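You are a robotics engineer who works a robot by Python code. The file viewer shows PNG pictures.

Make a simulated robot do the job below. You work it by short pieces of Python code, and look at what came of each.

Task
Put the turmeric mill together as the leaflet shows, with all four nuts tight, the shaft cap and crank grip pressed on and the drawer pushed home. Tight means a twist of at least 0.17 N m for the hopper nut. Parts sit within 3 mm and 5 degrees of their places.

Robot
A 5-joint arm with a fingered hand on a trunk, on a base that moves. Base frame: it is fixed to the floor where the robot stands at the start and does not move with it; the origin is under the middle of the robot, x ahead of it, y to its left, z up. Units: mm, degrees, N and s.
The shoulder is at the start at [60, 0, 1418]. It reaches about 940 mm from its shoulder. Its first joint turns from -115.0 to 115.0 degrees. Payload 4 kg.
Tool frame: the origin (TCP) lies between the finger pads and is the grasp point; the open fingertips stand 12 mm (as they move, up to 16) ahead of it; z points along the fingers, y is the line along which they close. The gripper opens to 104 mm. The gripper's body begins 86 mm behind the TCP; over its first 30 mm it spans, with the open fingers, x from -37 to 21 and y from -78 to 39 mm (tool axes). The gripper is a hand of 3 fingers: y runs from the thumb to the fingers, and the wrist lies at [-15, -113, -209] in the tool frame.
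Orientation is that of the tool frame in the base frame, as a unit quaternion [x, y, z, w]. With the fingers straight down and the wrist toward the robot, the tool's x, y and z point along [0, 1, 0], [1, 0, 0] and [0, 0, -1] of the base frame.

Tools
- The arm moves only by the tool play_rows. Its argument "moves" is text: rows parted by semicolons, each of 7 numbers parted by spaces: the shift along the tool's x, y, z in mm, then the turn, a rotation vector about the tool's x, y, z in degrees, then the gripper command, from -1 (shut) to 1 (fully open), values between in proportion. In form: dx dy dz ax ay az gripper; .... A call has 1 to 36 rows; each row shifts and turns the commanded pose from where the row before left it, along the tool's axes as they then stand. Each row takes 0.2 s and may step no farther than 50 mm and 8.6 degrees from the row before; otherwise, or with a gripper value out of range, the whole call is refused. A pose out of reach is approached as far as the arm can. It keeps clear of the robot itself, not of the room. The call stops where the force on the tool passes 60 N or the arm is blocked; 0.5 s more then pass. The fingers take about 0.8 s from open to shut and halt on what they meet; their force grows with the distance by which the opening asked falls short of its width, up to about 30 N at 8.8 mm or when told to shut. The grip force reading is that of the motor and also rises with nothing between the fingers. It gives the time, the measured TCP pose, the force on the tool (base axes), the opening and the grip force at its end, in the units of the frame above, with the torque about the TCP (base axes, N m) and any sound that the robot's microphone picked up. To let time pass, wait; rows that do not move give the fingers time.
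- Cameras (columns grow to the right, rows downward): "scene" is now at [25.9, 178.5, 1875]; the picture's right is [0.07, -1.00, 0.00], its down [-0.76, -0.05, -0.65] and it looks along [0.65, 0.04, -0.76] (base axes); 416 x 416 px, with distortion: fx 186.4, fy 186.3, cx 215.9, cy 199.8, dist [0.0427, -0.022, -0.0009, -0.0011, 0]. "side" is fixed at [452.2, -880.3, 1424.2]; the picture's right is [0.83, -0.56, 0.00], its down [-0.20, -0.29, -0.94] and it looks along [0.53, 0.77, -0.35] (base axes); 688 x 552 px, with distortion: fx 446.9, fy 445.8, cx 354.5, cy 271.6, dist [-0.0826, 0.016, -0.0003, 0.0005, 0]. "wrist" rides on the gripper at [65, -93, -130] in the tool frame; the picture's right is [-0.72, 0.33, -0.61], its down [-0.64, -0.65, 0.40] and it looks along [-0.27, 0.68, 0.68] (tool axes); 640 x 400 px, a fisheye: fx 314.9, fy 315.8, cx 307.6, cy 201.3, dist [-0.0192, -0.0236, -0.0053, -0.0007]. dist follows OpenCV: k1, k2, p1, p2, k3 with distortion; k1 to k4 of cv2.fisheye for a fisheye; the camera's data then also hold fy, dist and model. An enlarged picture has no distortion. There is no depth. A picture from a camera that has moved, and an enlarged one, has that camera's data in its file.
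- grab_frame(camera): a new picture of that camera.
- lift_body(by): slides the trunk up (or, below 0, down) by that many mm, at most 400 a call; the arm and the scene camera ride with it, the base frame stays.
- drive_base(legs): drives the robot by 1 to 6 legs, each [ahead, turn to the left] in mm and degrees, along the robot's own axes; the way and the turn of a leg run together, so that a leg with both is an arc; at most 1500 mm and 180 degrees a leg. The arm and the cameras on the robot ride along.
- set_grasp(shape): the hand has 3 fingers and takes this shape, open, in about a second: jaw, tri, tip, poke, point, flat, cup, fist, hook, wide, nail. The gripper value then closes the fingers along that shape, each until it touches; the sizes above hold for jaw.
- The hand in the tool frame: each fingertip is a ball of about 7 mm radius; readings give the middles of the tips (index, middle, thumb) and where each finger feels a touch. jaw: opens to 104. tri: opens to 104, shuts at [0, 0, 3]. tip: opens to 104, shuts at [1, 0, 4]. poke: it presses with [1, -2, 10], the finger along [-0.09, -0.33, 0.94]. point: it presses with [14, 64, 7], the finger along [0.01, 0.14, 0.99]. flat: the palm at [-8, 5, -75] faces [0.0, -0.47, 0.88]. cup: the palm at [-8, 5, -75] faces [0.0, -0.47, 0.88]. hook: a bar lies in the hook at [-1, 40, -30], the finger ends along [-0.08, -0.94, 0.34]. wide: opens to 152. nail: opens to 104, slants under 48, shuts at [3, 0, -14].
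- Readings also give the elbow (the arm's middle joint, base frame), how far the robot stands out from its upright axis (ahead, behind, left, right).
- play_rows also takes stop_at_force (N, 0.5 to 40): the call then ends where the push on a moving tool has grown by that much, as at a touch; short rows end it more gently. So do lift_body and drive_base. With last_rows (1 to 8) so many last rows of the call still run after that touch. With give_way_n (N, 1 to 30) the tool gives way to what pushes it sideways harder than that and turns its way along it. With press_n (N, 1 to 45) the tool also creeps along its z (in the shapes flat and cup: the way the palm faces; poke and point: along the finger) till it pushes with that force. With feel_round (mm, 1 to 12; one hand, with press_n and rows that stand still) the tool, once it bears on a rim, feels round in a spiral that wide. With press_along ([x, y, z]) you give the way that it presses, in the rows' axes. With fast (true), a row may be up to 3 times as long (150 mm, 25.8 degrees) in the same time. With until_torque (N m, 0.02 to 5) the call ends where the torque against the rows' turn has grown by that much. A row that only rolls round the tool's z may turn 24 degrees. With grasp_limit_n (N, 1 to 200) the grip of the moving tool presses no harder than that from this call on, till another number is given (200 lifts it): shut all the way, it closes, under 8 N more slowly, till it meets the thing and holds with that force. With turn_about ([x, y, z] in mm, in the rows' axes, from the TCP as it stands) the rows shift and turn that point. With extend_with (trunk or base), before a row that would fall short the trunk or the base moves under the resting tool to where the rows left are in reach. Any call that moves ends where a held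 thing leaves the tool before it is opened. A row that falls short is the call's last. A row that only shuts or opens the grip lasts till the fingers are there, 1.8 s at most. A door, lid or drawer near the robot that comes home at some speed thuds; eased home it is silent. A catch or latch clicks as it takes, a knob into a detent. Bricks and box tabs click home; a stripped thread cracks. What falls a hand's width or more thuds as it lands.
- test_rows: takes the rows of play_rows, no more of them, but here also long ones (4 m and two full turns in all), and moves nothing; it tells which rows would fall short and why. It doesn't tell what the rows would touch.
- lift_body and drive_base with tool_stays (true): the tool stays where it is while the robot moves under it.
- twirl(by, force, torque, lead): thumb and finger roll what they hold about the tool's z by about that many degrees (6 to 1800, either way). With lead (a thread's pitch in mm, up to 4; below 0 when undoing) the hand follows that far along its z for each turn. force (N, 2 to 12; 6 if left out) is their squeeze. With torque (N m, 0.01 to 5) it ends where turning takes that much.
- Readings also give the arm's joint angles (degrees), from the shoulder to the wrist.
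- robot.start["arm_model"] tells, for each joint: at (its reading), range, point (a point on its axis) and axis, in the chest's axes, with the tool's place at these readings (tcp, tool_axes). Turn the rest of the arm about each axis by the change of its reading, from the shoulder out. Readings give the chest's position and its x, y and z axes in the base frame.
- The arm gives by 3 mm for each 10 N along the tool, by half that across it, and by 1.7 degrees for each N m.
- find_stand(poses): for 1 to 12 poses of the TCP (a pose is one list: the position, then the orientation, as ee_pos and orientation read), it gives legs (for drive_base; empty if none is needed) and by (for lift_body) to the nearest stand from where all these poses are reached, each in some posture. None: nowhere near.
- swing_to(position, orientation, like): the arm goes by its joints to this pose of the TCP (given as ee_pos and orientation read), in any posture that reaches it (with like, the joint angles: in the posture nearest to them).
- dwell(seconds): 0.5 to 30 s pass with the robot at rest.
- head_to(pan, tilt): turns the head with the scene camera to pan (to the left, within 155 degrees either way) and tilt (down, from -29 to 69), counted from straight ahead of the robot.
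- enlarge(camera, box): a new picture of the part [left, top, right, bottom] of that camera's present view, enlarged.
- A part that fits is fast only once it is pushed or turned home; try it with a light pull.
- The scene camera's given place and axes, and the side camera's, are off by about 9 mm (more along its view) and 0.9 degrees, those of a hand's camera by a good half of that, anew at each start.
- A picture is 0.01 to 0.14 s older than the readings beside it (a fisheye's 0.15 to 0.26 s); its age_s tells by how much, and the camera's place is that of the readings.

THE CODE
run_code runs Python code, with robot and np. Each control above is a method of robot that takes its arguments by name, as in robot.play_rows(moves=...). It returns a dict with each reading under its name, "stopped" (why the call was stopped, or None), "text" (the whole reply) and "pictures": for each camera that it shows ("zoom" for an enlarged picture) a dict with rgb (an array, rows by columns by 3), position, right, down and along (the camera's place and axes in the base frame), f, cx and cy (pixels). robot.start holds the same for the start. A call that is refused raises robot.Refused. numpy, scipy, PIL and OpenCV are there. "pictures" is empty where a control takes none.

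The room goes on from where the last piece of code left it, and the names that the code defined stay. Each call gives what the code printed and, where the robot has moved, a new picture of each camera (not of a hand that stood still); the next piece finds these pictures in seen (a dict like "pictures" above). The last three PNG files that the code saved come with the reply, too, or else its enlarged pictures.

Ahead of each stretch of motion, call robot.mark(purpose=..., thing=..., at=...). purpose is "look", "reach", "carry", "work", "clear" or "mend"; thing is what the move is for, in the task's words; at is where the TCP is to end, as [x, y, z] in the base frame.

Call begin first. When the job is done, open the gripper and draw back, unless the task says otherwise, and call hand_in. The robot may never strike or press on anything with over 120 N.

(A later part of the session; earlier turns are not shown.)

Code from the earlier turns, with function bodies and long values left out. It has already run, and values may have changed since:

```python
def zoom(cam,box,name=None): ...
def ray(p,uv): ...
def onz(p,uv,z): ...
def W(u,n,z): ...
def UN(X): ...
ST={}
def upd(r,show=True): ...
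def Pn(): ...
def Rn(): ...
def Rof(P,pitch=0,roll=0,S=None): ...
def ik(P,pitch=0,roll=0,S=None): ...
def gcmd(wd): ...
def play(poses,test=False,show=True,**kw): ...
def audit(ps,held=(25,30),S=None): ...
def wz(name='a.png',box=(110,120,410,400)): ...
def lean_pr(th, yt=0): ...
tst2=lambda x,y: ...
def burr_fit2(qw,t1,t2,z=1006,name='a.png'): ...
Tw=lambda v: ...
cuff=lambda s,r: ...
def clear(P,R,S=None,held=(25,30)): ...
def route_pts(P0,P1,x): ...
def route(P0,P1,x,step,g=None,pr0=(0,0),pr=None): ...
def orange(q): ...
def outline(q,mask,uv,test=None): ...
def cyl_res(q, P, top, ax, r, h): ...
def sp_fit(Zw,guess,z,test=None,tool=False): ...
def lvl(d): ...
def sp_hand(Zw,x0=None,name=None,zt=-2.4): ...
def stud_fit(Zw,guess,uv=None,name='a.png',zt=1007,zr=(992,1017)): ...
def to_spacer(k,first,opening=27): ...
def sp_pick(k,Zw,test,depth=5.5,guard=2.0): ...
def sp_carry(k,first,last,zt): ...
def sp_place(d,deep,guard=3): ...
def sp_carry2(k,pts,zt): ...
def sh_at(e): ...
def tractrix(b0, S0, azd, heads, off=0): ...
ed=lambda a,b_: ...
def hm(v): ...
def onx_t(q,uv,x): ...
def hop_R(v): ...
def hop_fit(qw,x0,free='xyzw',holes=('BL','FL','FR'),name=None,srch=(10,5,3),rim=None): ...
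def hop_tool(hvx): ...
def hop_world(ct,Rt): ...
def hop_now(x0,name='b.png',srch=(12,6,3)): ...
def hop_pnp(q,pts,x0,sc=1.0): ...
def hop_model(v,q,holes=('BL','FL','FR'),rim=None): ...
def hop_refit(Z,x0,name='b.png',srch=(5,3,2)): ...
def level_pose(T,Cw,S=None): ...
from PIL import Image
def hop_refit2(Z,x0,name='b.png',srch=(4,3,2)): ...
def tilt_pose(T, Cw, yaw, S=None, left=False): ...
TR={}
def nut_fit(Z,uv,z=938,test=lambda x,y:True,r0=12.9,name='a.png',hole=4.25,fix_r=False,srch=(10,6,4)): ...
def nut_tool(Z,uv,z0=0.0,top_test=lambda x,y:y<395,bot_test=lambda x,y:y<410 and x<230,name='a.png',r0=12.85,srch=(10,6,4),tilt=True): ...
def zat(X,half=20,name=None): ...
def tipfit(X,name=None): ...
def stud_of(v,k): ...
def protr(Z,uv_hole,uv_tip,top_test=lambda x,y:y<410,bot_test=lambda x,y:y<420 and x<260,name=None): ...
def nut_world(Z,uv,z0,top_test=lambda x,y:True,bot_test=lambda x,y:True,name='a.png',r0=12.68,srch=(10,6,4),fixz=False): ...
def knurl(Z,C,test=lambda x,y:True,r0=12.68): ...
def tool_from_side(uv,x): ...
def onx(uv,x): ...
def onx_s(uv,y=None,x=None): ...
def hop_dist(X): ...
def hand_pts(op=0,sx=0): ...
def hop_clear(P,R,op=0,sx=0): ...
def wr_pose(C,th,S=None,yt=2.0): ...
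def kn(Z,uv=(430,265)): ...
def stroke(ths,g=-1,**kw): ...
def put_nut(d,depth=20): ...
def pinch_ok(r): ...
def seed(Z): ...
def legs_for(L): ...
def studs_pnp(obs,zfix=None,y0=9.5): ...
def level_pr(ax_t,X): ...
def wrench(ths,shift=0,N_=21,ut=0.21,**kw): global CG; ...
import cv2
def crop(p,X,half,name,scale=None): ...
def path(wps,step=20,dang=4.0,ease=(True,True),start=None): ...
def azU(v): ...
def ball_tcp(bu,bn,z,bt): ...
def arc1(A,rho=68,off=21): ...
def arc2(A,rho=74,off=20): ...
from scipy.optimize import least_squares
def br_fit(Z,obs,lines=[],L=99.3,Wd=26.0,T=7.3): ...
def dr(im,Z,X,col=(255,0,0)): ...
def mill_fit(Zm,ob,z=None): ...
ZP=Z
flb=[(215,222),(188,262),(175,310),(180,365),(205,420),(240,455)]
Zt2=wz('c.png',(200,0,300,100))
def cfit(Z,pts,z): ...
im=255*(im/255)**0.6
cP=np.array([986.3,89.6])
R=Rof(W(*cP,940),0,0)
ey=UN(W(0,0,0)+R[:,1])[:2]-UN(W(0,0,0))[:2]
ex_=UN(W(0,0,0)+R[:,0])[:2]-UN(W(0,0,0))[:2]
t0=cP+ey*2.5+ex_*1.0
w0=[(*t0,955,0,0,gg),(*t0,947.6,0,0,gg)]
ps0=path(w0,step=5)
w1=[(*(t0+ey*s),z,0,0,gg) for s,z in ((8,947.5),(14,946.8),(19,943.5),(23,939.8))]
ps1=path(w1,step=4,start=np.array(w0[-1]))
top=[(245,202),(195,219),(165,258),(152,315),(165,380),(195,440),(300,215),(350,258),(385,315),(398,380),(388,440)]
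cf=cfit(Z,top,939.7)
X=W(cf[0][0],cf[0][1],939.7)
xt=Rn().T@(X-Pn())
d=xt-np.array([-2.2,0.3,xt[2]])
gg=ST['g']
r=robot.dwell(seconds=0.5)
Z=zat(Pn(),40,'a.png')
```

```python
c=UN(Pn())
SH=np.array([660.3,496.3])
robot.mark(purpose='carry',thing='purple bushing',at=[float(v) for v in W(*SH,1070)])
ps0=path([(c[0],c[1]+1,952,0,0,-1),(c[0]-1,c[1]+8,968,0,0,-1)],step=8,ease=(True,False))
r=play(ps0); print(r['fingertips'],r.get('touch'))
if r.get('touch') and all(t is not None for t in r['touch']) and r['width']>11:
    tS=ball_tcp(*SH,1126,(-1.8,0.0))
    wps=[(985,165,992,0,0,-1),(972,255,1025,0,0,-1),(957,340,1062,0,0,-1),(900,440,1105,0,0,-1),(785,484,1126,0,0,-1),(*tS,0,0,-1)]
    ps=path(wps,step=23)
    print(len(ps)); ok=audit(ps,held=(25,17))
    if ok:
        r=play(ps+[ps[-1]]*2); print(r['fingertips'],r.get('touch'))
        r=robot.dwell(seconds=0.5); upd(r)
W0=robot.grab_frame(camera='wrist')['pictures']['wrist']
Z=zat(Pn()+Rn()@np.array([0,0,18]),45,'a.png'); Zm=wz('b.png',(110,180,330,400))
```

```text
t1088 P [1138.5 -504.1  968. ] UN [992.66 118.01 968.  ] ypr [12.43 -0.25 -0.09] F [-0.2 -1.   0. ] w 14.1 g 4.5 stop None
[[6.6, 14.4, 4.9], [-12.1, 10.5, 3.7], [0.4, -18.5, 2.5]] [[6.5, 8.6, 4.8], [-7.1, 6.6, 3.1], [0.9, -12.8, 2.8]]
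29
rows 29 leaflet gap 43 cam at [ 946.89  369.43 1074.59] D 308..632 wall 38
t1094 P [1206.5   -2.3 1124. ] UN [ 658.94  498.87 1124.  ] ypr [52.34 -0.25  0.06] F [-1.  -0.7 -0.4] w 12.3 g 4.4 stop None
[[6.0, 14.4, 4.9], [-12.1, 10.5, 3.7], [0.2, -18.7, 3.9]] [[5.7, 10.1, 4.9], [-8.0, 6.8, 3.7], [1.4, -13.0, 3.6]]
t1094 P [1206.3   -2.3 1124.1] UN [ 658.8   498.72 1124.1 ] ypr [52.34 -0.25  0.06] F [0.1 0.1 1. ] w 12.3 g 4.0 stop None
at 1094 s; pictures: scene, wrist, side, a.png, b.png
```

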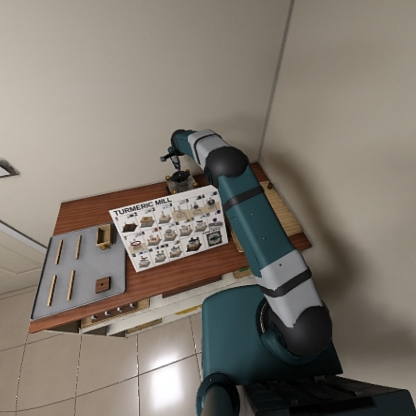

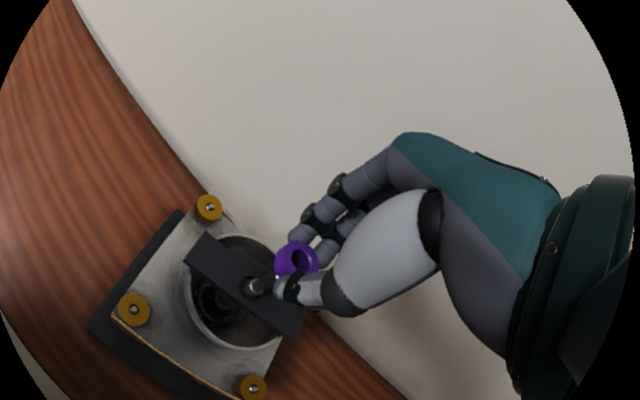

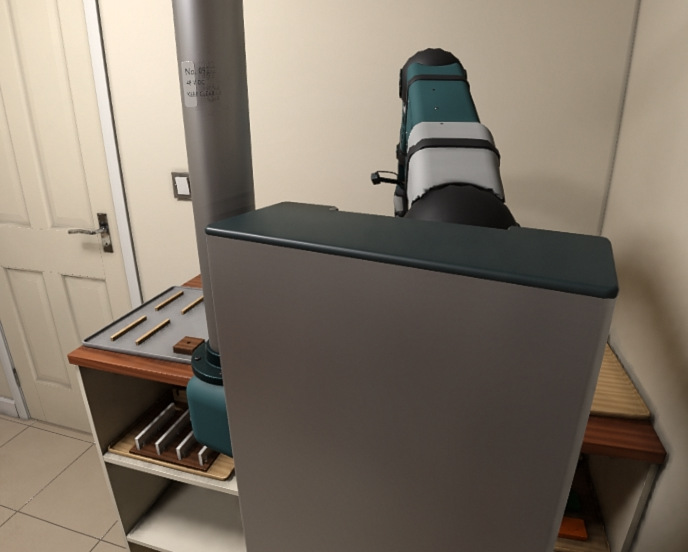

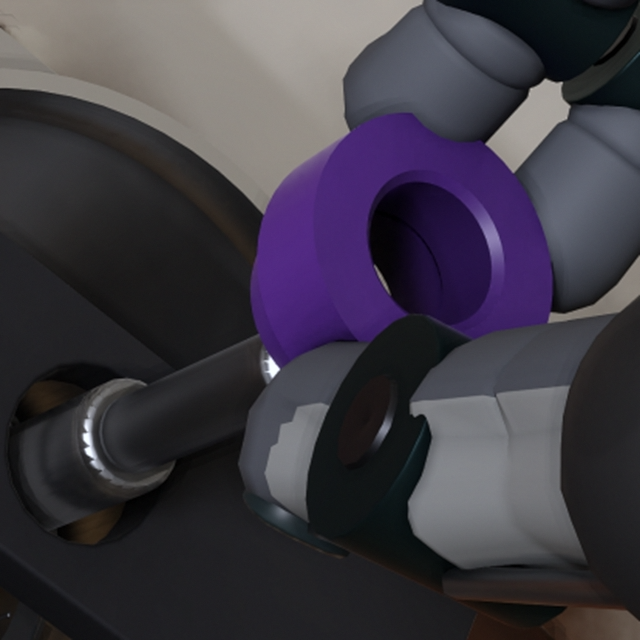

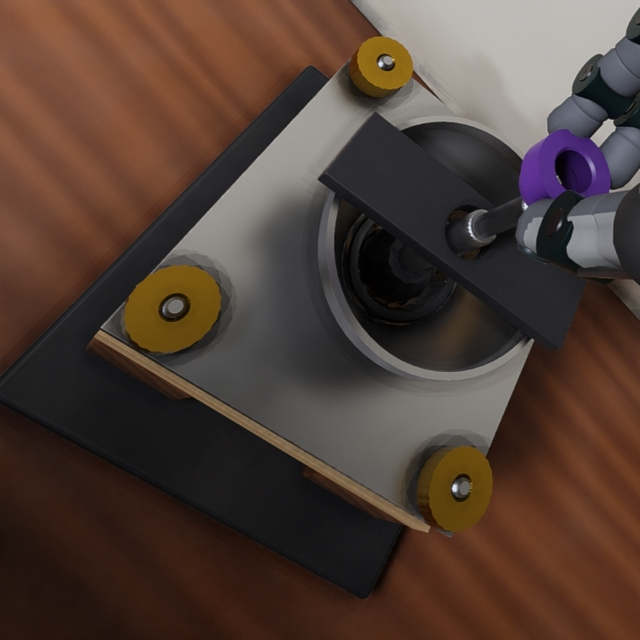

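```python
def ring_res(Z,C,ax,r,pts):
    # distance in mm of back-projected points from a circle
    o=[]
    for uv in pts:
        p0=np.array(Z['position'],float); d=np.ravel(ray(Z,uv)) if np.size(ray(Z,uv))==3 else np.ravel(ray(Z,uv)[1])
        t=((C-p0)@ax)/(d@ax); X=p0+t*d; o.append(np.linalg.norm(X-C)-r)
    return o
print(ray(Z,(320,320)))
def part_fit(Z,rings,x0,prior=(3,3,1.0,0.1,0.1),w=0.15):
    P,R=Pn(),Rn()
    def geo(x):
        ax=R@np.array([x[3],x[4],1.0]); ax/=np.linalg.norm(ax); return P+R@x[:3],ax
    def res(x):
        C,ax=geo(x); o=[]
        for r_,h,pts in rings: o+=ring_res(Z,C+ax*h,ax,r_,pts)
        return np.r_[np.array(o)/w,(x-x0)/np.array(prior)]
    s=least_squares(res,x0); return s.x,geo(s.x),s.fun[:-5]*w
top=[(395,114),(360,122),(335,150),(319,195),(317,250),(332,300),(356,340),(500,160),(530,200),(550,255),(552,305)]
flb=[(275,190),(260,230),(258,275),(270,320),(290,352)]
ch=[(425,168),(392,178),(470,186),(497,225),(504,270),(490,305)]
x,(Cb,axb),fun=part_fit(Z,[(11.95,0,top),(11.95,9,flb),(7.1,0,ch)],np.array([-2,0,1.4,0,0.]))
print(x.round(3),fun.round(2)); print('top',UN(Cb),'bottom',UN(Cb+axb*15))
step=[(125,378),(100,387),(85,410),(83,440),(95,472),(120,495),(145,497),(165,485),(175,465)]
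for z in (1068,1069,1070): print(z,cfit(Z,step,z))
hole=[(75,365),(40,377),(16,410),(8,450),(20,500),(50,532),(85,546),(115,530),(127,505),(110,376)]
for z in (1059,1060,1061): print('hole',z,cfit(Z,hole,z))
print([UN(onz(Z,(265,358),z)).round(1) for z in (1098,1100,1102)])
print([ (UN(onz(Z,(200,361),z)).round(1)+UN(onz(Z,(222,445),z)).round(1))/2 for z in (1083,1086,1089)])
```

```text
[ 0.58  0.18 -0.8 ]
[ 0.9   2.63  4.27 -0.05 -0.01] [-0.08  0.28  0.02 -0.2  -0.03  0.07  0.21 -0.29 -0.09  0.11  0.27  0.06 -0.    0.01 -0.08 -0.36 -0.13 -0.23  0.12  0.04 -0.16 -0.47]
top [ 657.41  501.11 1119.82] bottom [ 658.12  501.11 1104.84]
1068 (array([661.02, 498.03,   5.74]), 0.17)
1069 (array([660.75, 497.47,   5.7 ]), 0.17)
1070 (array([660.49, 496.91,   5.67]), 0.17)
hole 1059 (array([660.11, 497.62,   8.46]), 0.48)
hole 1060 (array([659.86, 497.09,   8.42]), 0.48)
hole 1061 (array([659.61, 496.56,   8.38]), 0.48)
[array([ 658. ,  495.9, 1098. ]), array([ 657.4,  494.6, 1100. ]), array([ 656.8,  493.3, 1102. ])]
[array([ 660.9 ,  497.95, 1083.  ]), array([ 660.05,  496.1 , 1086.  ]), array([ 659.2 ,  494.35, 1089.  ])]
at 1094 s; pictures: none, as the robot has not moved
```

```python
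ZA_=Z
Z1=zat(Pn(),40,'a.png')
topo=[(290,158),(240,170),(205,205),(187,260),(188,320),(205,380),(228,415),(400,215),(435,270),(453,340),(450,400)]
flo=[(150,225),(125,265),(116,320),(122,380),(140,430)]
x0_,_,fun=part_fit(Z1,[(11.95,0,topo),(11.95,9,flo)],np.array([-2,0,1.4,0,0.])); print(x0_.round(2),fun.round(2))
im=Z1['rgb'].copy()
for p in topo+flo: cv2.circle(im,p,2,(0,255,0),-1)
Image.fromarray(im).save('a.png')
for zt in (1.4,3,4.3):
    X=np.array([Rn().T@(onz(ZA_,p,Pn()[2]-zt)-Pn()) for p in top])[:,:2]
    s=least_squares(lambda v: np.linalg.norm(X-v[:2],axis=1)-v[2],[0,0,12]); print(zt,s.x.round(2))
```

```text
[ 0.87  0.72  1.62 -0.01 -0.01] [-0.04  0.07  0.08 -0.03 -0.04  0.12 -0.04 -0.03 -0.01 -0.05  0.06  0.1   0.01 -0.2  -0.1   0.12]
1.4 [ 2.09  0.34 11.95]
3 [ 1.3   1.49 12.09]
4.3 [ 0.66  2.42 12.21]
at 1094 s; pictures: a.png
```

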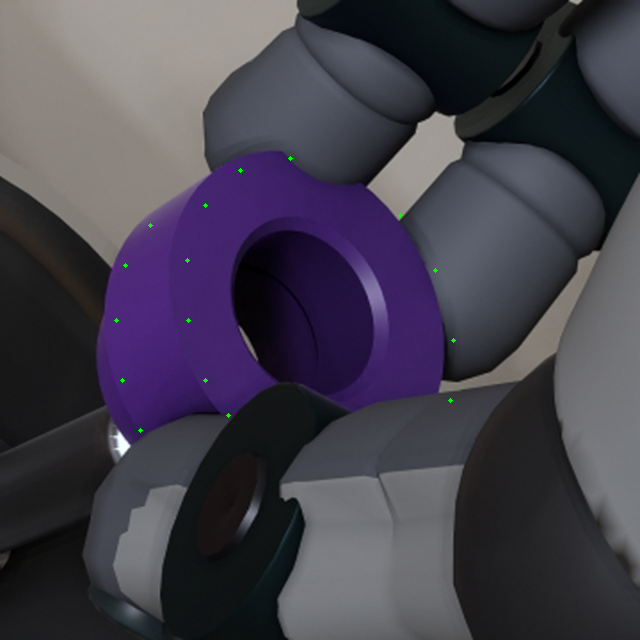

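```python
Cb=Pn()+Rn()@np.array([1.7,0.9,2.2]); SH=np.array([660.6,497.2])
d=SH-UN(Cb)[:2]; print(d)
c=UN(Pn()); tg=c[:2]+d
ps=path([(tg[0],tg[1],1122,0,0,-1)],step=2.5,ease=(False,False))+path([(tg[0],tg[1],1091,0,0,-1)],step=4.5,ease=(True,False),start=np.array([tg[0],tg[1],1122,0,0,-1]))
r=play(ps+[ps[-1]],stop_at_force=1.8); print(r['fingertips'],r.get('touch'))
W0=robot.grab_frame(camera='wrist')['pictures']['wrist']
Z=zat(Pn()+Rn()@np.array([0,0,10]),45,'a.png')
```

```text
[ 3.64 -2.06]
t1097 P [1206.8   -6.8 1091.1] UN [ 662.53  496.14 1091.1 ] ypr [52.2   0.19 -0.3 ] F [-0.3  0.6 -0.2] w 12.8 g 4.6 stop None
[[6.0, 14.4, 4.9], [-11.2, 11.9, 4.8], [0.0, -19.0, 3.0]] [[5.9, 10.0, 4.3], [-7.1, 7.0, 2.8], [1.5, -12.9, 4.1]]
at 1097 s; pictures: scene, wrist, side, a.png
```

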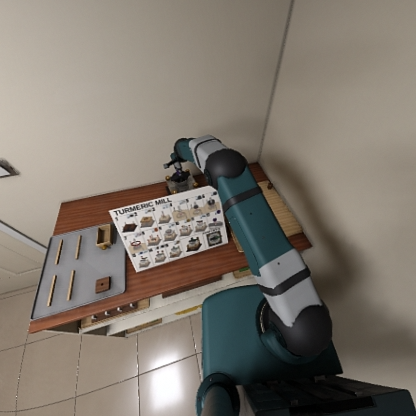

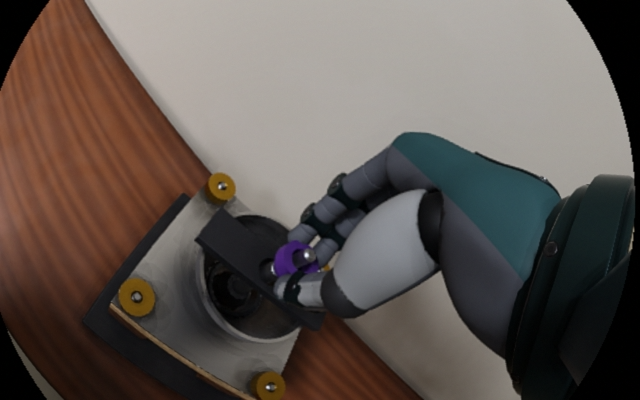

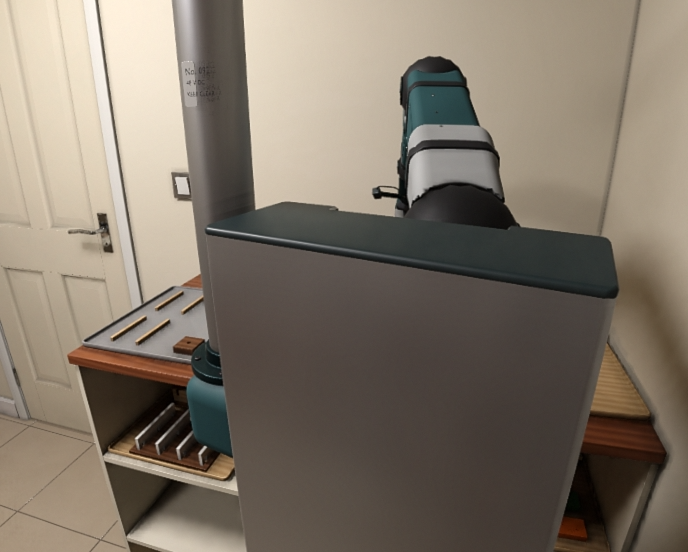

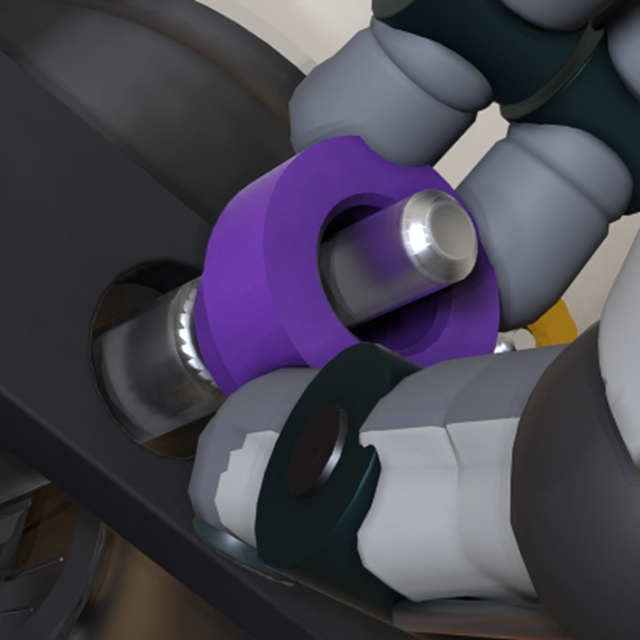

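```python
top=[(355,135),(310,145),(280,175),(264,225),(266,280),(285,330),(305,362),(470,215),(492,262),(500,320)]
zt=Pn()[2]-2.2
cf=cfit(Z,top,zt); print('bushing',cf)
print('shaft top',[UN(onz(Z,(450,228),z)).round(1) for z in (1099.5,1100.5,1101.5)])
step=[(198,278),(182,298),(177,330),(186,362),(208,387)]
X=np.array([UN(onz(Z,p,1069))[:2] for p in step]); s=least_squares(lambda v: np.linalg.norm(X-v,axis=1)-5.7,[660,497]); print('step',s.x)
hole=[(160,258),(120,272),(95,310),(90,350),(102,405),(135,445),(180,458)]
print('hole',cfit(Z,hole,1060))
d=np.clip((s.x+UN(onz(Z,(450,228),1100.5))[:2])/2-cf[0][:2],-1.2,1.2); print(d)
dd=lvl((0,0,0)) if False else None
c=UN(Pn()); tg=c[:2]+d
ps=path([(tg[0],tg[1],1088,0,0,-1),(tg[0],tg[1],1068.5,0,0,-1)],step=2.2,ease=(False,False))
r=play(ps+[ps[-1]],stop_at_force=2.5); print(r['fingertips'],r.get('touch'))
r=robot.dwell(seconds=0.5); upd(r); print(r['mean force'])
W0=robot.grab_frame(camera='wrist')['pictures']['wrist']
Z=zat(Pn()+Rn()@np.array([0,0,5]),45,'a.png'); Zs=zoom('scene',(166,166,194,190),'c.png')
```

```text
bushing (array([663.21, 499.56,  12.13]), 0.19)
shaft top [array([ 661.7,  498.9, 1099.5]), array([ 661.4,  498. , 1100.5]), array([ 661. ,  497.1, 1101.5])]
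step [661.78 498.23]
hole (array([661.71, 498.32,   9.27]), 0.13)
[-1.2 -1.2]
t1099 P [1206.2   -6.2 1086.8] UN [ 661.68  496.08 1086.8 ] ypr [52.06 -0.18  0.3 ] F [-0.1 -0.1 -0.3] w 12.9 g 5.1 stop stopped in row 6: the force on the tool changed by as much as was asked; the commanded pose now lies on the row's line, as far along as the tool got
[[6.0, 14.4, 4.9], [-11.2, 11.9, 4.8], [0.0, -19.0, 3.0]] [[6.0, 10.0, 4.0], [-7.4, 7.3, 4.0], [1.8, -12.9, 4.0]]
t1099 P [1206.3   -6.2 1086.9] UN [ 661.75  496.16 1086.9 ] ypr [52.06 -0.18  0.3 ] F [-0.3  0.3 -0.1] w 12.9 g 5.2 stop None
[0.01, 0.22, 0.07]
at 1099 s; pictures: scene, wrist, side, a.png, c.png
```

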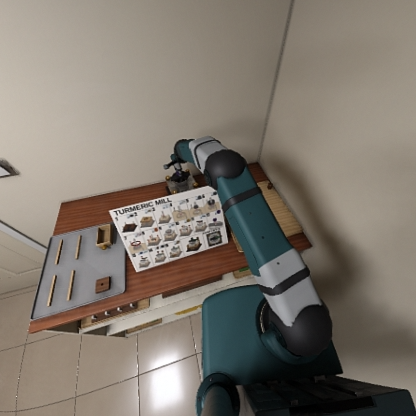

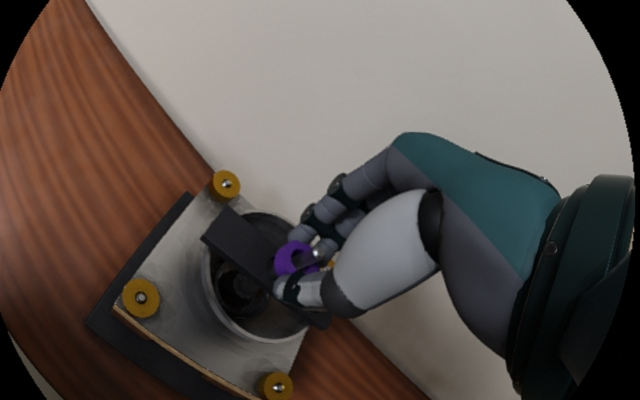

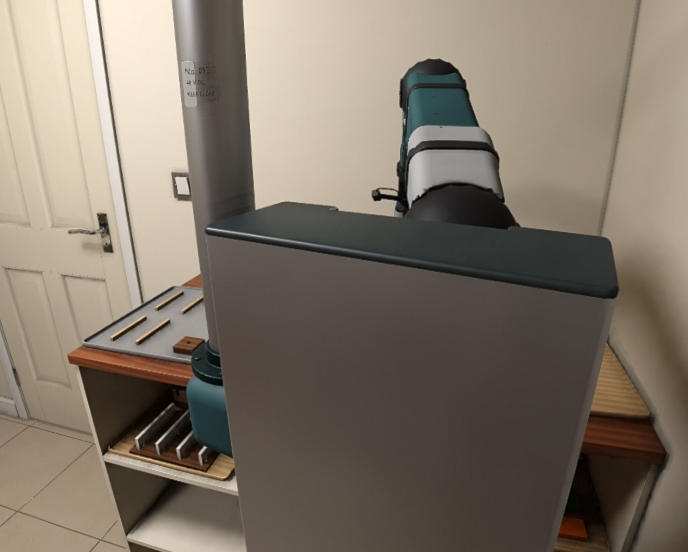

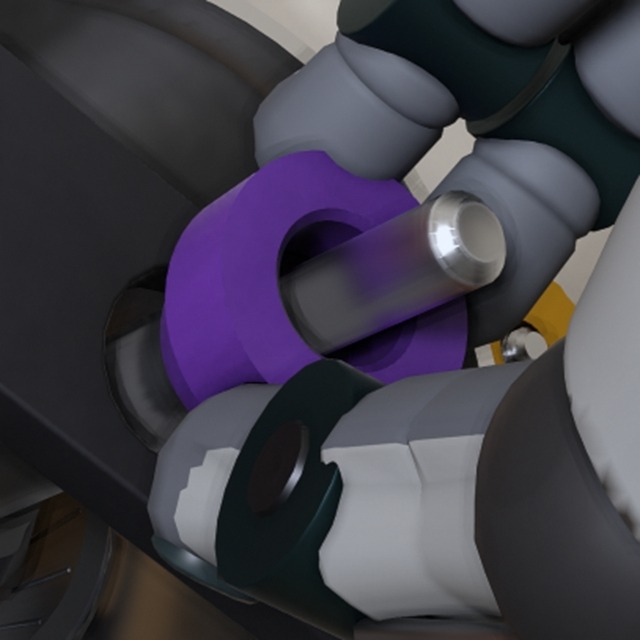

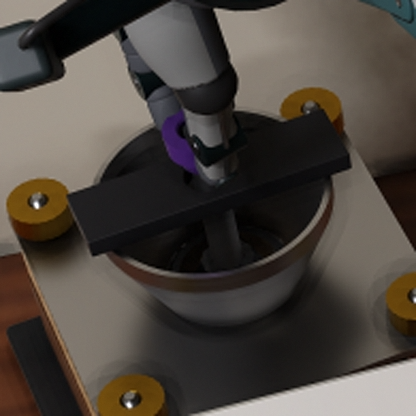

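```python
top=[(318,151),(275,160),(242,190),(226,240),(228,295),(245,345),(266,381),(403,182),(466,310),(466,355)]
flb=[(195,215),(172,250),(163,295),(168,345),(190,395)]
for pr in ((3,3,0.5,0.1,0.1),):
    x,(Cb,axb),fun=part_fit(Z,[(12.05,0,top),(12.05,9,flb)],np.array([1.7,0.9,2.2,0,0.]),prior=pr)
    print(x.round(3),fun.round(2)); print('top',UN(Cb),'bottom',UN(Cb+axb*15))
print('shaft top',[UN(onz(Z,(478,234),z)).round(1) for z in (1099.5,1100.5,1101.5)])
hole=[(165,263),(130,282),(108,318),(104,360),(118,410),(150,450)]
print('hole',cfit(Z,hole,1060))
def shaft_line(Z,pairs):
    # plane through camera and shaft axis -> lateral constraint
    p0=np.array(Z['position'],float); o=[]
    for a,b in pairs:
        d=ray(Z,a)/np.linalg.norm(ray(Z,a))+ray(Z,b)/np.linalg.norm(ray(Z,b)); dn=UN(W(0,0,0)+d)-UN(W(0,0,0)); o.append(dn[:2]/np.linalg.norm(dn[:2]))
    return UN(p0)[:2],np.mean(o,0)
c0,dv=shaft_line(Z,[((285,271),(322,352)),((425,203),(455,297))]); nv=np.array([dv[1],-dv[0]])
print('dir',dv,'lateral offset of bushing top/bottom (+ = right of the shaft)',(UN(Cb)[:2]-c0)@nv,(UN(Cb+axb*15)[:2]-c0)@nv)
```

```text
[ 1.11 -0.29  2.16 -0.03 -0.02] [-0.17  0.03  0.14 -0.02 -0.06 -0.08  0.03  0.2  -0.13  0.03 -0.1  -0.01  0.01  0.09  0.03]
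top [ 660.71  495.66 1084.74] bottom [ 661.19  495.42 1069.75]
shaft top [array([ 661.3,  496.6, 1099.5]), array([ 660.9,  495.7, 1100.5]), array([ 660.5,  494.8, 1101.5])]
hole (array([661.32, 496.82,   9.3 ]), 0.02)
dir [0.4  0.92] lateral offset of bushing top/bottom (+ = right of the shaft) 0.022968243044686573 0.5581196478559429
at 1099 s; pictures: none, as the robot has not moved
```

```python
c=UN(Pn()); tg=c[:2]+np.array([-0.1,0.8])
ps=path([(tg[0],tg[1],1085.5,0,0,-1),(tg[0],tg[1],1068.5,0,0,-1)],step=1.8,ease=(False,False))
r=play(ps+[ps[-1]],stop_at_force=4); print(r['fingertips'],r.get('touch'))
r=robot.dwell(seconds=0.5); upd(r); print(r['mean force'])
W0=robot.grab_frame(camera='wrist')['pictures']['wrist']
Z=zat(Pn()+Rn()@np.array([0,0,5]),45,'a.png'); Zs=zoom('scene',(166,166,194,190),'c.png')
```

```text
t1102 P [1205.4   -5.1 1074.6] UN [ 660.33  496.2  1074.6 ] ypr [52.11  0.29 -0.24] F [-0.1  0.8 -0.3] w 13.4 g 6.2 stop stopped in row 10: the force on the tool changed by as much as was asked; the commanded pose now lies on the row's line, as far along as the tool got
[[6.0, 14.4, 4.9], [-11.2, 11.9, 4.8], [0.3, -18.7, 2.8]] [[4.8, 9.6, 4.3], [-6.9, 6.5, 4.3], [0.9, -13.1, 2.6]]
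t1102 P [1205.4   -5.1 1074.6] UN [ 660.33  496.2  1074.6 ] ypr [52.11  0.29 -0.24] F [0.6 0.3 0.2] w 13.4 g 6.0 stop None
[-0.06, 0.01, -0.44]
at 1102 s; pictures: scene, wrist, side, a.png, c.png
```

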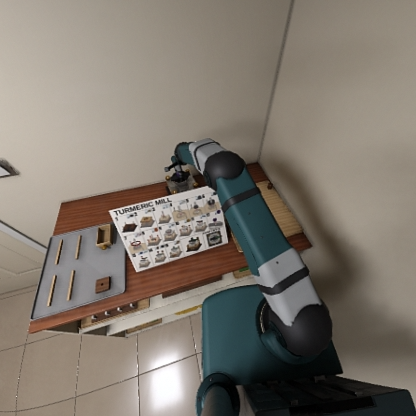

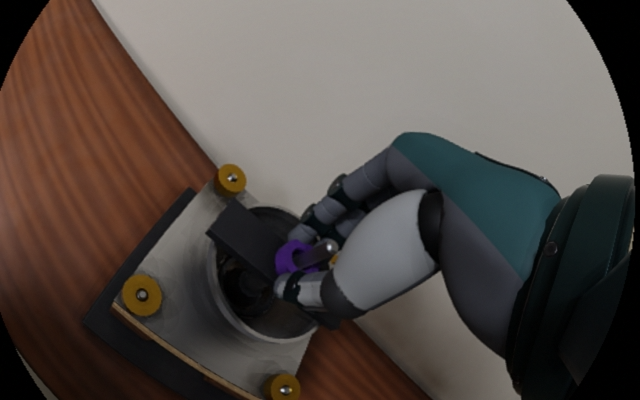

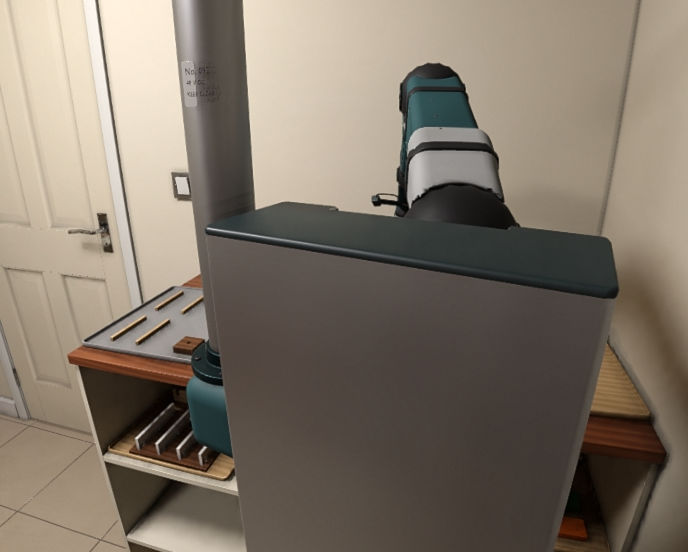

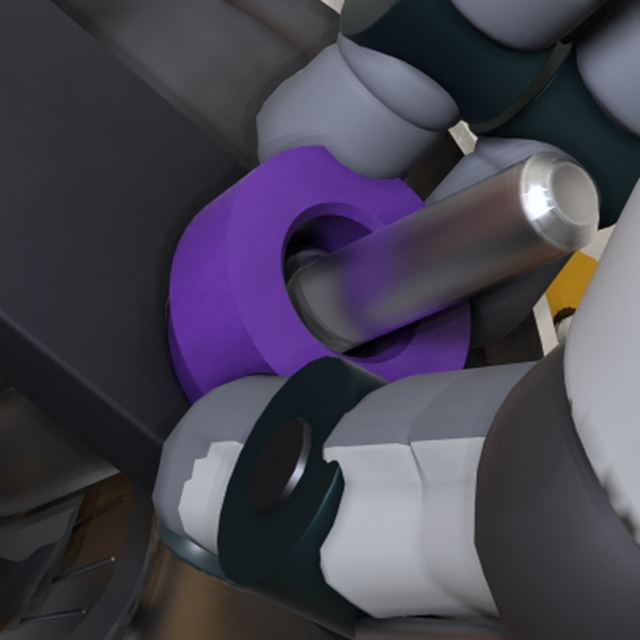

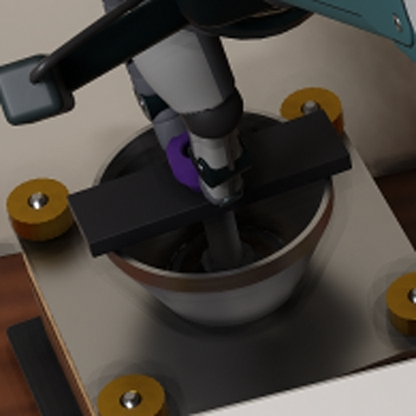

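```python
g34=gcmd(34)
r=robot.play_rows(moves=f'0 0 1.5 0 0 0 -1; 0 0 0 0 0 0 {g34}; 0 0 0 0 0 0 {g34}'); upd(r); ST['g']=g34
r=robot.dwell(seconds=0.5); upd(r); print(r['mean force'],r.get('touch'))
W0=robot.grab_frame(camera='wrist')['pictures']['wrist']
Z=zat(Pn()+Rn()@np.array([0,0,5]),45,'a.png'); Zs=zoom('scene',(170,168,190,186),'c.png')
```

```text
t1104 P [1206.    -6.2 1072.1] UN [ 661.55  495.93 1072.1 ] ypr [52.11  0.29 -0.24] F [-0.1  0.3 -0.1] w 33.1 g 0.0 stop None
t1104 P [1206.    -6.1 1072.2] UN [ 661.47  496.   1072.2 ] ypr [52.11  0.29 -0.24] F [ 0.  -0.2  0.2] w 33.2 g 0.1 stop None
[-0.22, 0.27, -0.25] None
at 1104 s; pictures: scene, wrist, side, a.png, c.png
```

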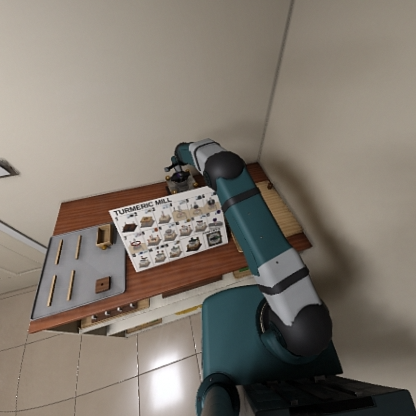

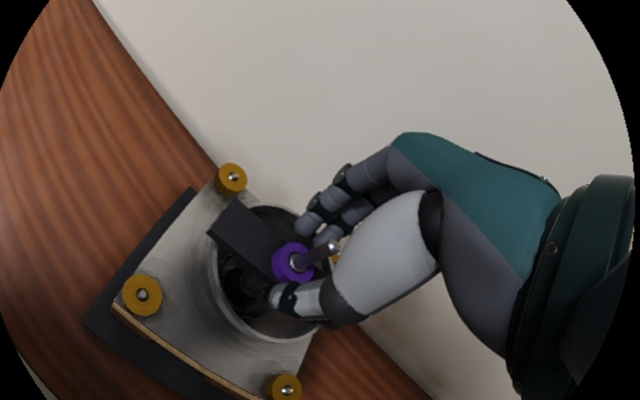

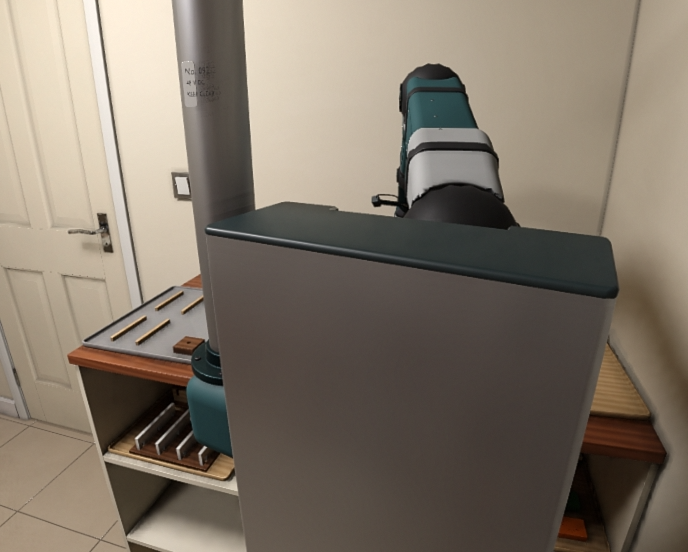

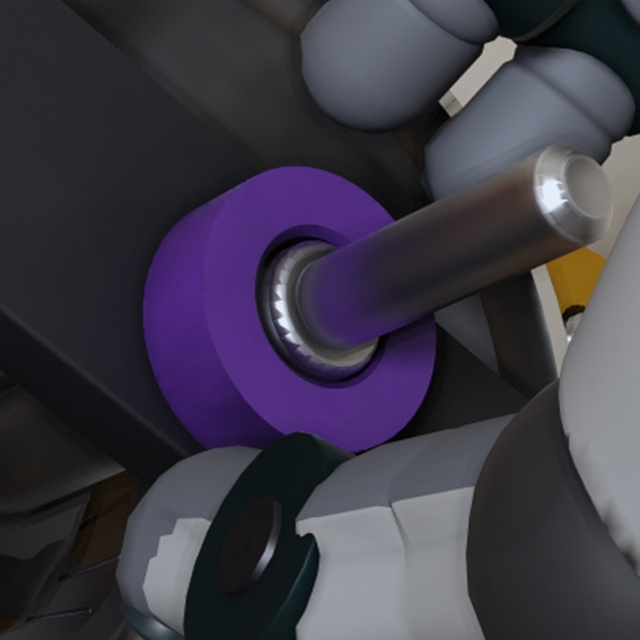

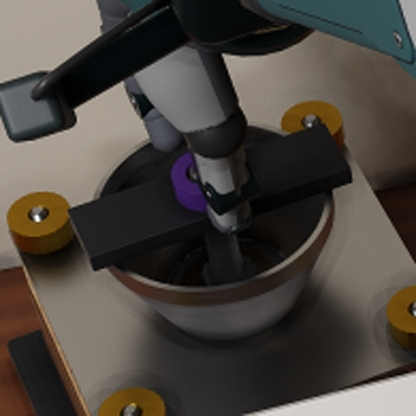

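```python
ZS12=Z
top=[(298,167),(255,176),(222,205),(205,255),(207,310),(228,370),(265,420),(350,180),(390,213),(436,330),(428,390),(398,435),(365,451)]
print('bushing',cfit(Z,top,1069), 'shaft top',[UN(onz(Z,(586,190),z)).round(1) for z in (1099.5,1100.5,1101.5,1102.5)])
q=TR['crank4']
ht=[(150,137),(122,146),(112,175),(125,215),(160,248),(205,263),(235,252),(243,222),(228,182),(195,152)]
hb=[(71,215),(69,240),(85,278),(120,306),(155,316)]
for z in (940,941,942,943): print(z,cfit(q,ht,z))
print('hub bottom',cfit(q,hb,924.7))
print('pin top',[UN(onz(q,(603,456),z)).round(1) for z in (946,948,950,952)],'pin base',[UN(onz(q,(538,505),z)).round(1) for z in (931,932,933)])
A=UN(onz(q,(172,315),924.7));B=UN(onz(q,(535,585),924.7)); print('arm bottom edge',A,B,np.degrees(np.arctan2(*(B-A)[[1,0]])))
A=UN(onz(q,(240,254),932));B=UN(onz(q,(573,511),932)); print('arm far edge',A,B,np.degrees(np.arctan2(*(B-A)[[1,0]])))
for th in (0,1,2):
    p_,r_=lean_pr(th); print(th,azU(-Rof(W(955,216,941),p_,r_)[:,0]),azU(-Rof(W(660,496,1085),p_,r_)[:,0]))
```

```text
bushing (array([660.14, 496.09,  11.84]), 0.1) shaft top [array([ 660.6,  496.6, 1099.5]), array([ 660.2,  495.5, 1100.5]), array([ 659.7,  494.5, 1101.5]), array([ 659.3,  493.5, 1102.5])]
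940 (array([960.78, 213.59,  11.67]), 0.24)
941 (array([960.26, 212.49,  11.59]), 0.24)
942 (array([959.74, 211.4 ,  11.52]), 0.24)
943 (array([959.22, 210.31,  11.44]), 0.24)
hub bottom (array([960.44, 213.28,  11.15]), 0.12)
pin top [array([1042. ,  192.3,  946. ]), array([1039.9,  190.3,  948. ]), array([1037.7,  188.3,  950. ]), array([1035.6,  186.3,  952. ])] pin base [array([1039.3,  189.3,  931. ]), array([1038.3,  188.4,  932. ]), array([1037.4,  187.5,  933. ])]
arm bottom edge [967.95 204.7  924.7 ] [1042.46  176.52  924.7 ] -20.71707539324312
arm far edge [976.3  216.43 932.  ] [1047.1   190.12  932.  ] -20.387896078400654
0 -18.665823503869408 11.26137050248817
1 -20.11764662715821 9.856234583390725
2 -21.565858093382623 8.454046929109003
at 1104 s; pictures: none, as the robot has not moved
```

```python
SH=np.array([660.3,496.2])
c=UN(Pn()); g36=gcmd(36); g34=ST['g']
robot.mark(purpose='clear',thing='purple bushing',at=[float(v) for v in W(705,497,1120)])
tP=ball_tcp(958.5,214,962,(-2.2,0.3))
wps=[(c[0],c[1],1086,0,0,g34),(c[0]+6,c[1]+1,1103,0,0,g36),(705,497,1120,0,0,g36),(800,478,1118,0,0,g36),(905,435,1098,0,0,g36),(960,335,1052,0,0,g36),(962,250,1005,0,0,g36),(tP[0],tP[1]+4,975,0,0,g36),(tP[0],tP[1],962,0,0,g36)]
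ps=path(wps[:2],step=12,ease=(True,False))+path(wps[2:],step=30,ease=(False,True),start=np.array(wps[1]))
print(len(ps)); ok=audit(ps,held=(25,13))
if ok:
    robot.mark(purpose='reach',thing='green crank',at=[float(v) for v in W(tP[0],tP[1],940)])
    r=play(ps+[ps[-1]]*3)
    W0=robot.grab_frame(camera='wrist')['pictures']['wrist']
    Z=zat(W(965,212,935),45,'a.png')
    Zs=zoom('scene',(166,166,194,190),'c.png')
```

```text
23
rows 23 leaflet gap 44 cam at [ 953.58  364.08 1065.99] D 375..630 wall 37
t1109 P [1186.7 -412.4  963.5] UN [955.17 214.58 963.5 ] ypr [21.89 -0.35 -0.16] F [ 0.4 -0.2  0.2] w 34.3 g 0.0 stop None
at 1109 s; pictures: scene, wrist, side, a.png, c.png
```

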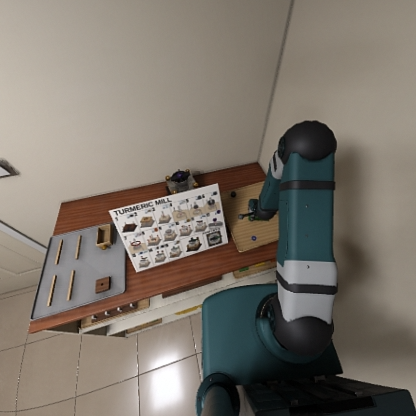

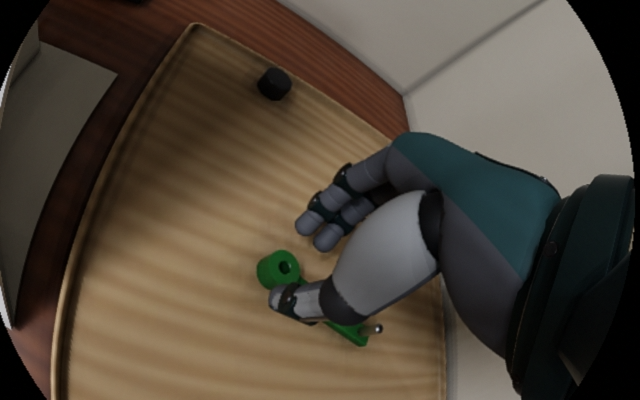

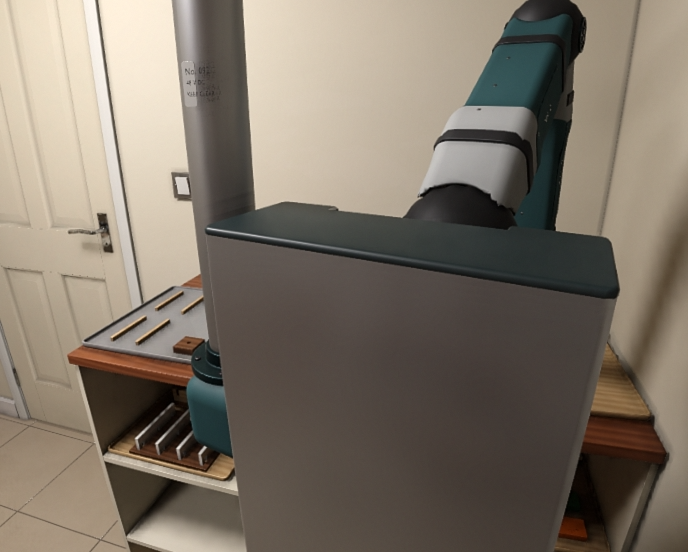

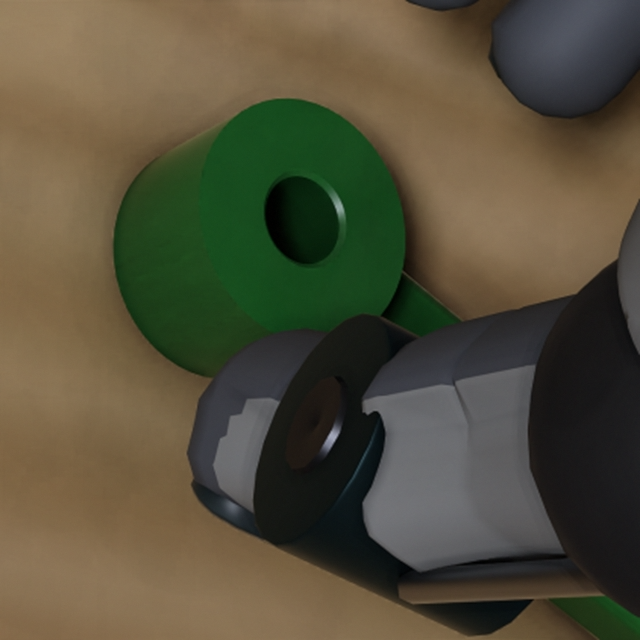

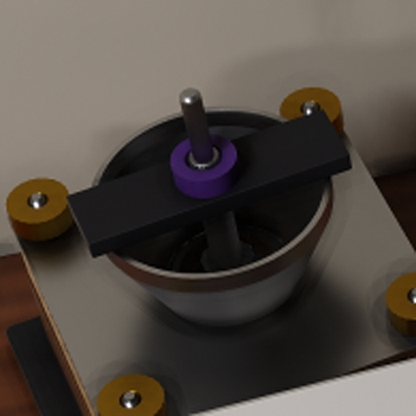

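```python
ht=[(285,99),(245,108),(215,138),(201,185),(207,240),(232,295),(270,331),(335,111),(378,150),(402,205),(404,255),(392,298)]
hb=[(140,175),(120,208),(114,250),(124,295),(152,342),(195,372)]
for z in (939,940,941,942): print(z,cfit(Z,ht,z))
print('hub bottom',cfit(Z,hb,924.7))
Zp=zat(W(1038,188,940),25,'b.png'); TR['pin']=Zp
cH=cfit(Z,ht,940.7)[0][:2]
t0=ball_tcp(*cH,938.6,(-1.8,0.5)); print(t0)
gg=ST['g']
ps=path([(t0[0],t0[1],953,0,0,gg),(*t0,0,0,gg)],step=6)
r=play(ps+[ps[-1]],stop_at_force=4)
if not r['stopped']:
    r=robot.play_rows(moves='0 0 0 0 0 0 -1; 0 0 0 0 0 0 -1; 0 0 0 0 0 0 -1',grasp_limit_n=8); upd(r); ST['g']=-1
    r=robot.dwell(seconds=0.5); upd(r); print(r['mean force'],r['fingertips'],r.get('touch'))
W0=robot.grab_frame(camera='wrist')['pictures']['wrist']
Z=zat(Pn(),40,'a.png'); Zp2=zat(W(1038,188,940),25,'c.png')
```

```text
939 (array([959.87, 218.53,  11.47]), 0.11)
940 (array([959.25, 218.07,  11.4 ]), 0.11)
941 (array([958.63, 217.61,  11.32]), 0.1)
942 (array([958.02, 217.15,  11.25]), 0.1)
hub bottom (array([959.21, 217.95,  11.28]), 0.07)
[956.95 217.86 938.6 ]
t1111 P [1190.9 -413.4  938.2] UN [958.68 217.09 938.2 ] ypr [22.02  0.   -0.  ] F [0.2 1.  0. ] w 34.3 g 0.0 stop None
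t1113 P [1190.8 -413.3  938. ] UN [958.54 217.08 938.  ] ypr [22.02  0.   -0.  ] F [ 0.5 -0.1 -0.2] w 16.6 g 8.1 stop None
t1113 P [1190.8 -413.2  938. ] UN [958.47 217.15 938.  ] ypr [22.02  0.   -0.  ] F [ 0.1  0.1 -0.3] w 16.6 g 7.9 stop None
[0.29, 0.52, 0.01] [[6.4, 15.4, 4.9], [-11.2, 14.6, 4.4], [0.3, -15.5, 2.7]] [[3.9, 11.4, 4.5], [-8.9, 10.8, 4.6], [0.3, -10.1, 3.1]]
at 1113 s; pictures: scene, wrist, side, b.png, a.png, c.png
```

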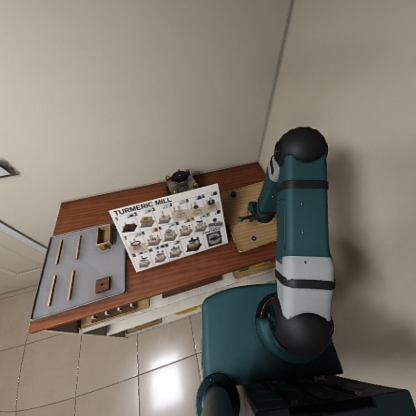

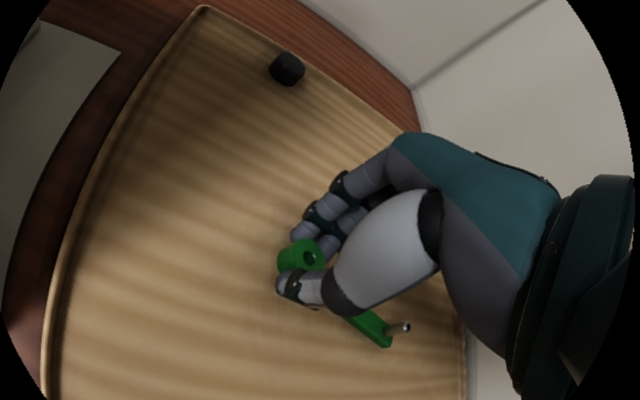

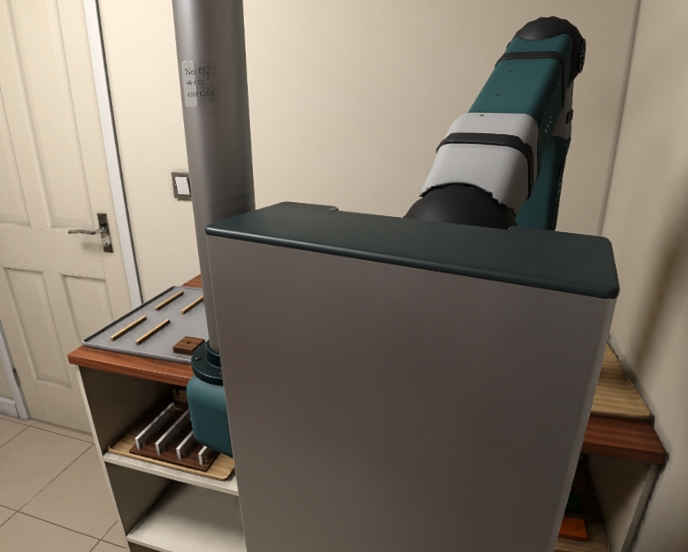

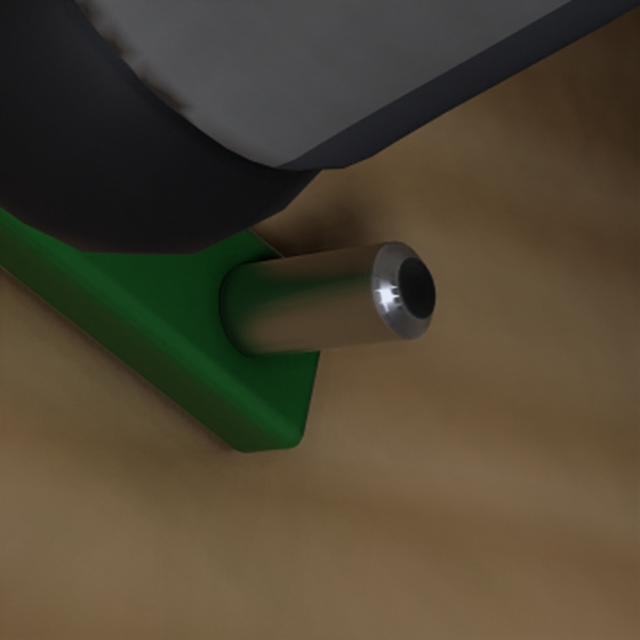

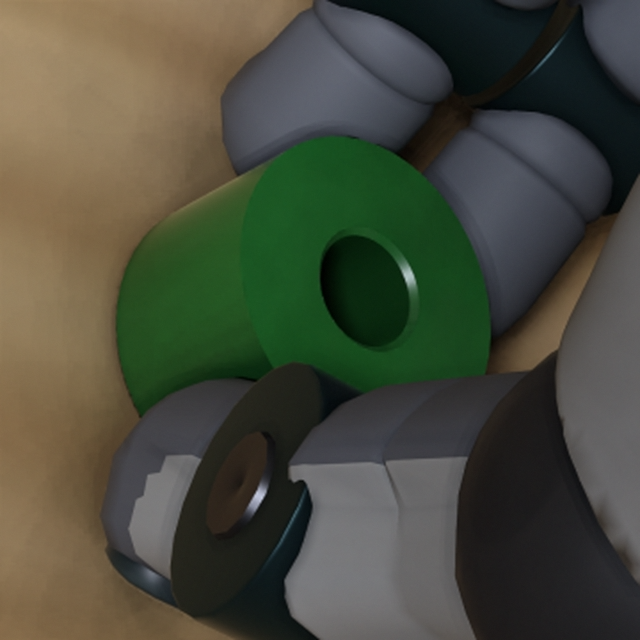

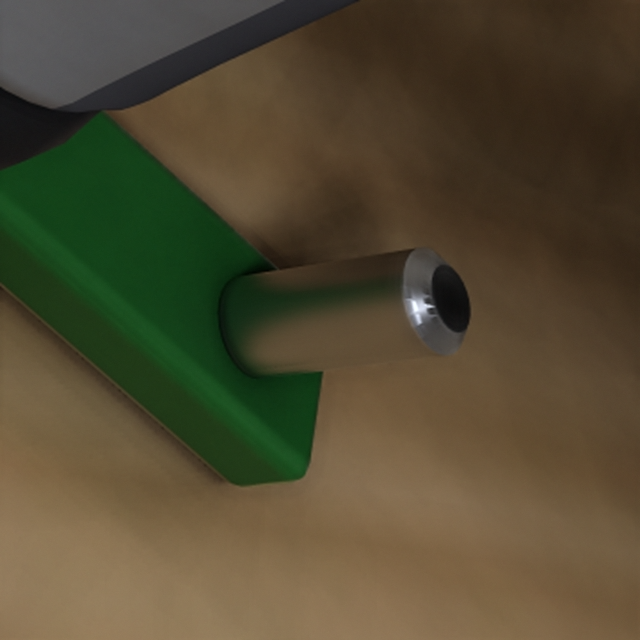

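```python
def totool(X): return Rn().T@(X-Pn())
ht=[(335,136),(290,147),(258,180),(243,235),(247,300),(270,365),(400,156),(445,200),(478,262),(491,325),(488,370)]
cf=cfit(Z,ht,940.1); HUBt=totool(W(cf[0][0],cf[0][1],940.1)); print(cf,HUBt)
pb=[(240,276),(222,295),(220,325),(232,355),(252,375)]
for z in (931,932,933): print(z,cfit(Zp2,pb,z))
for z in (946,947,948,949,950): print(z,UN(onz(Zp2,(451,298),z)).round(1))
print('corner',UN(onz(Zp2,(233,484),924.7)),[UN(onz(Zp2,(303,472),z)).round(1) for z in (930,931,932)])
PINuv=(451,298); ZpT=Zp2; ZhT=Z; PT0=(Pn().copy(),Rn().copy())
pin_t=totool(W(1038,188,940))
c=UN(Pn())
robot.mark(purpose='carry',thing='green crank',at=[float(v) for v in W(*SH,1083)])
ps0=path([(c[0],c[1]+1,950,0,0,-1),(c[0],c[1]+6,968,0,0,-1)],step=8,ease=(True,True))
r=play(ps0); print(r['fingertips'],r.get('touch'))
W0=robot.grab_frame(camera='wrist')['pictures']['wrist']
Z=zat(Pn(),40,'a.png'); Zp3=zat(Pn()+Rn()@pin_t,25,'c.png')
```

```text
(array([959.18, 221.52,  11.33]), 0.14) [ 0.75  4.36 -2.1 ]
931 (array([1035.17,  192.58,    3.75]), 0.05)
932 (array([1033.92,  192.28,    3.72]), 0.05)
933 (array([1032.68,  191.98,    3.69]), 0.05)
946 [1041.5  194.3  946. ]
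947 [1040.   193.9  947. ]
948 [1038.6  193.5  948. ]
949 [1037.1  193.2  949. ]
950 [1035.7  192.8  950. ]
corner [1039.39  181.77  924.7 ] [array([1041.8,  182.7,  930. ]), array([1040.5,  182.5,  931. ]), array([1039.2,  182.2,  932. ])]
t1114 P [1195.1 -408.6  967.7] UN [957.82 223.41 967.7 ] ypr [22.26  0.23 -0.21] F [0.4 0.1 0.8] w 16.8 g 5.1 stop None
[[6.4, 15.4, 4.9], [-11.2, 14.6, 4.4], [0.3, -15.5, 2.7]] [[4.2, 10.8, 3.7], [-9.1, 9.5, 3.1], [-1.2, -10.4, 2.8]]
at 1115 s; pictures: scene, wrist, side, a.png, c.png
```

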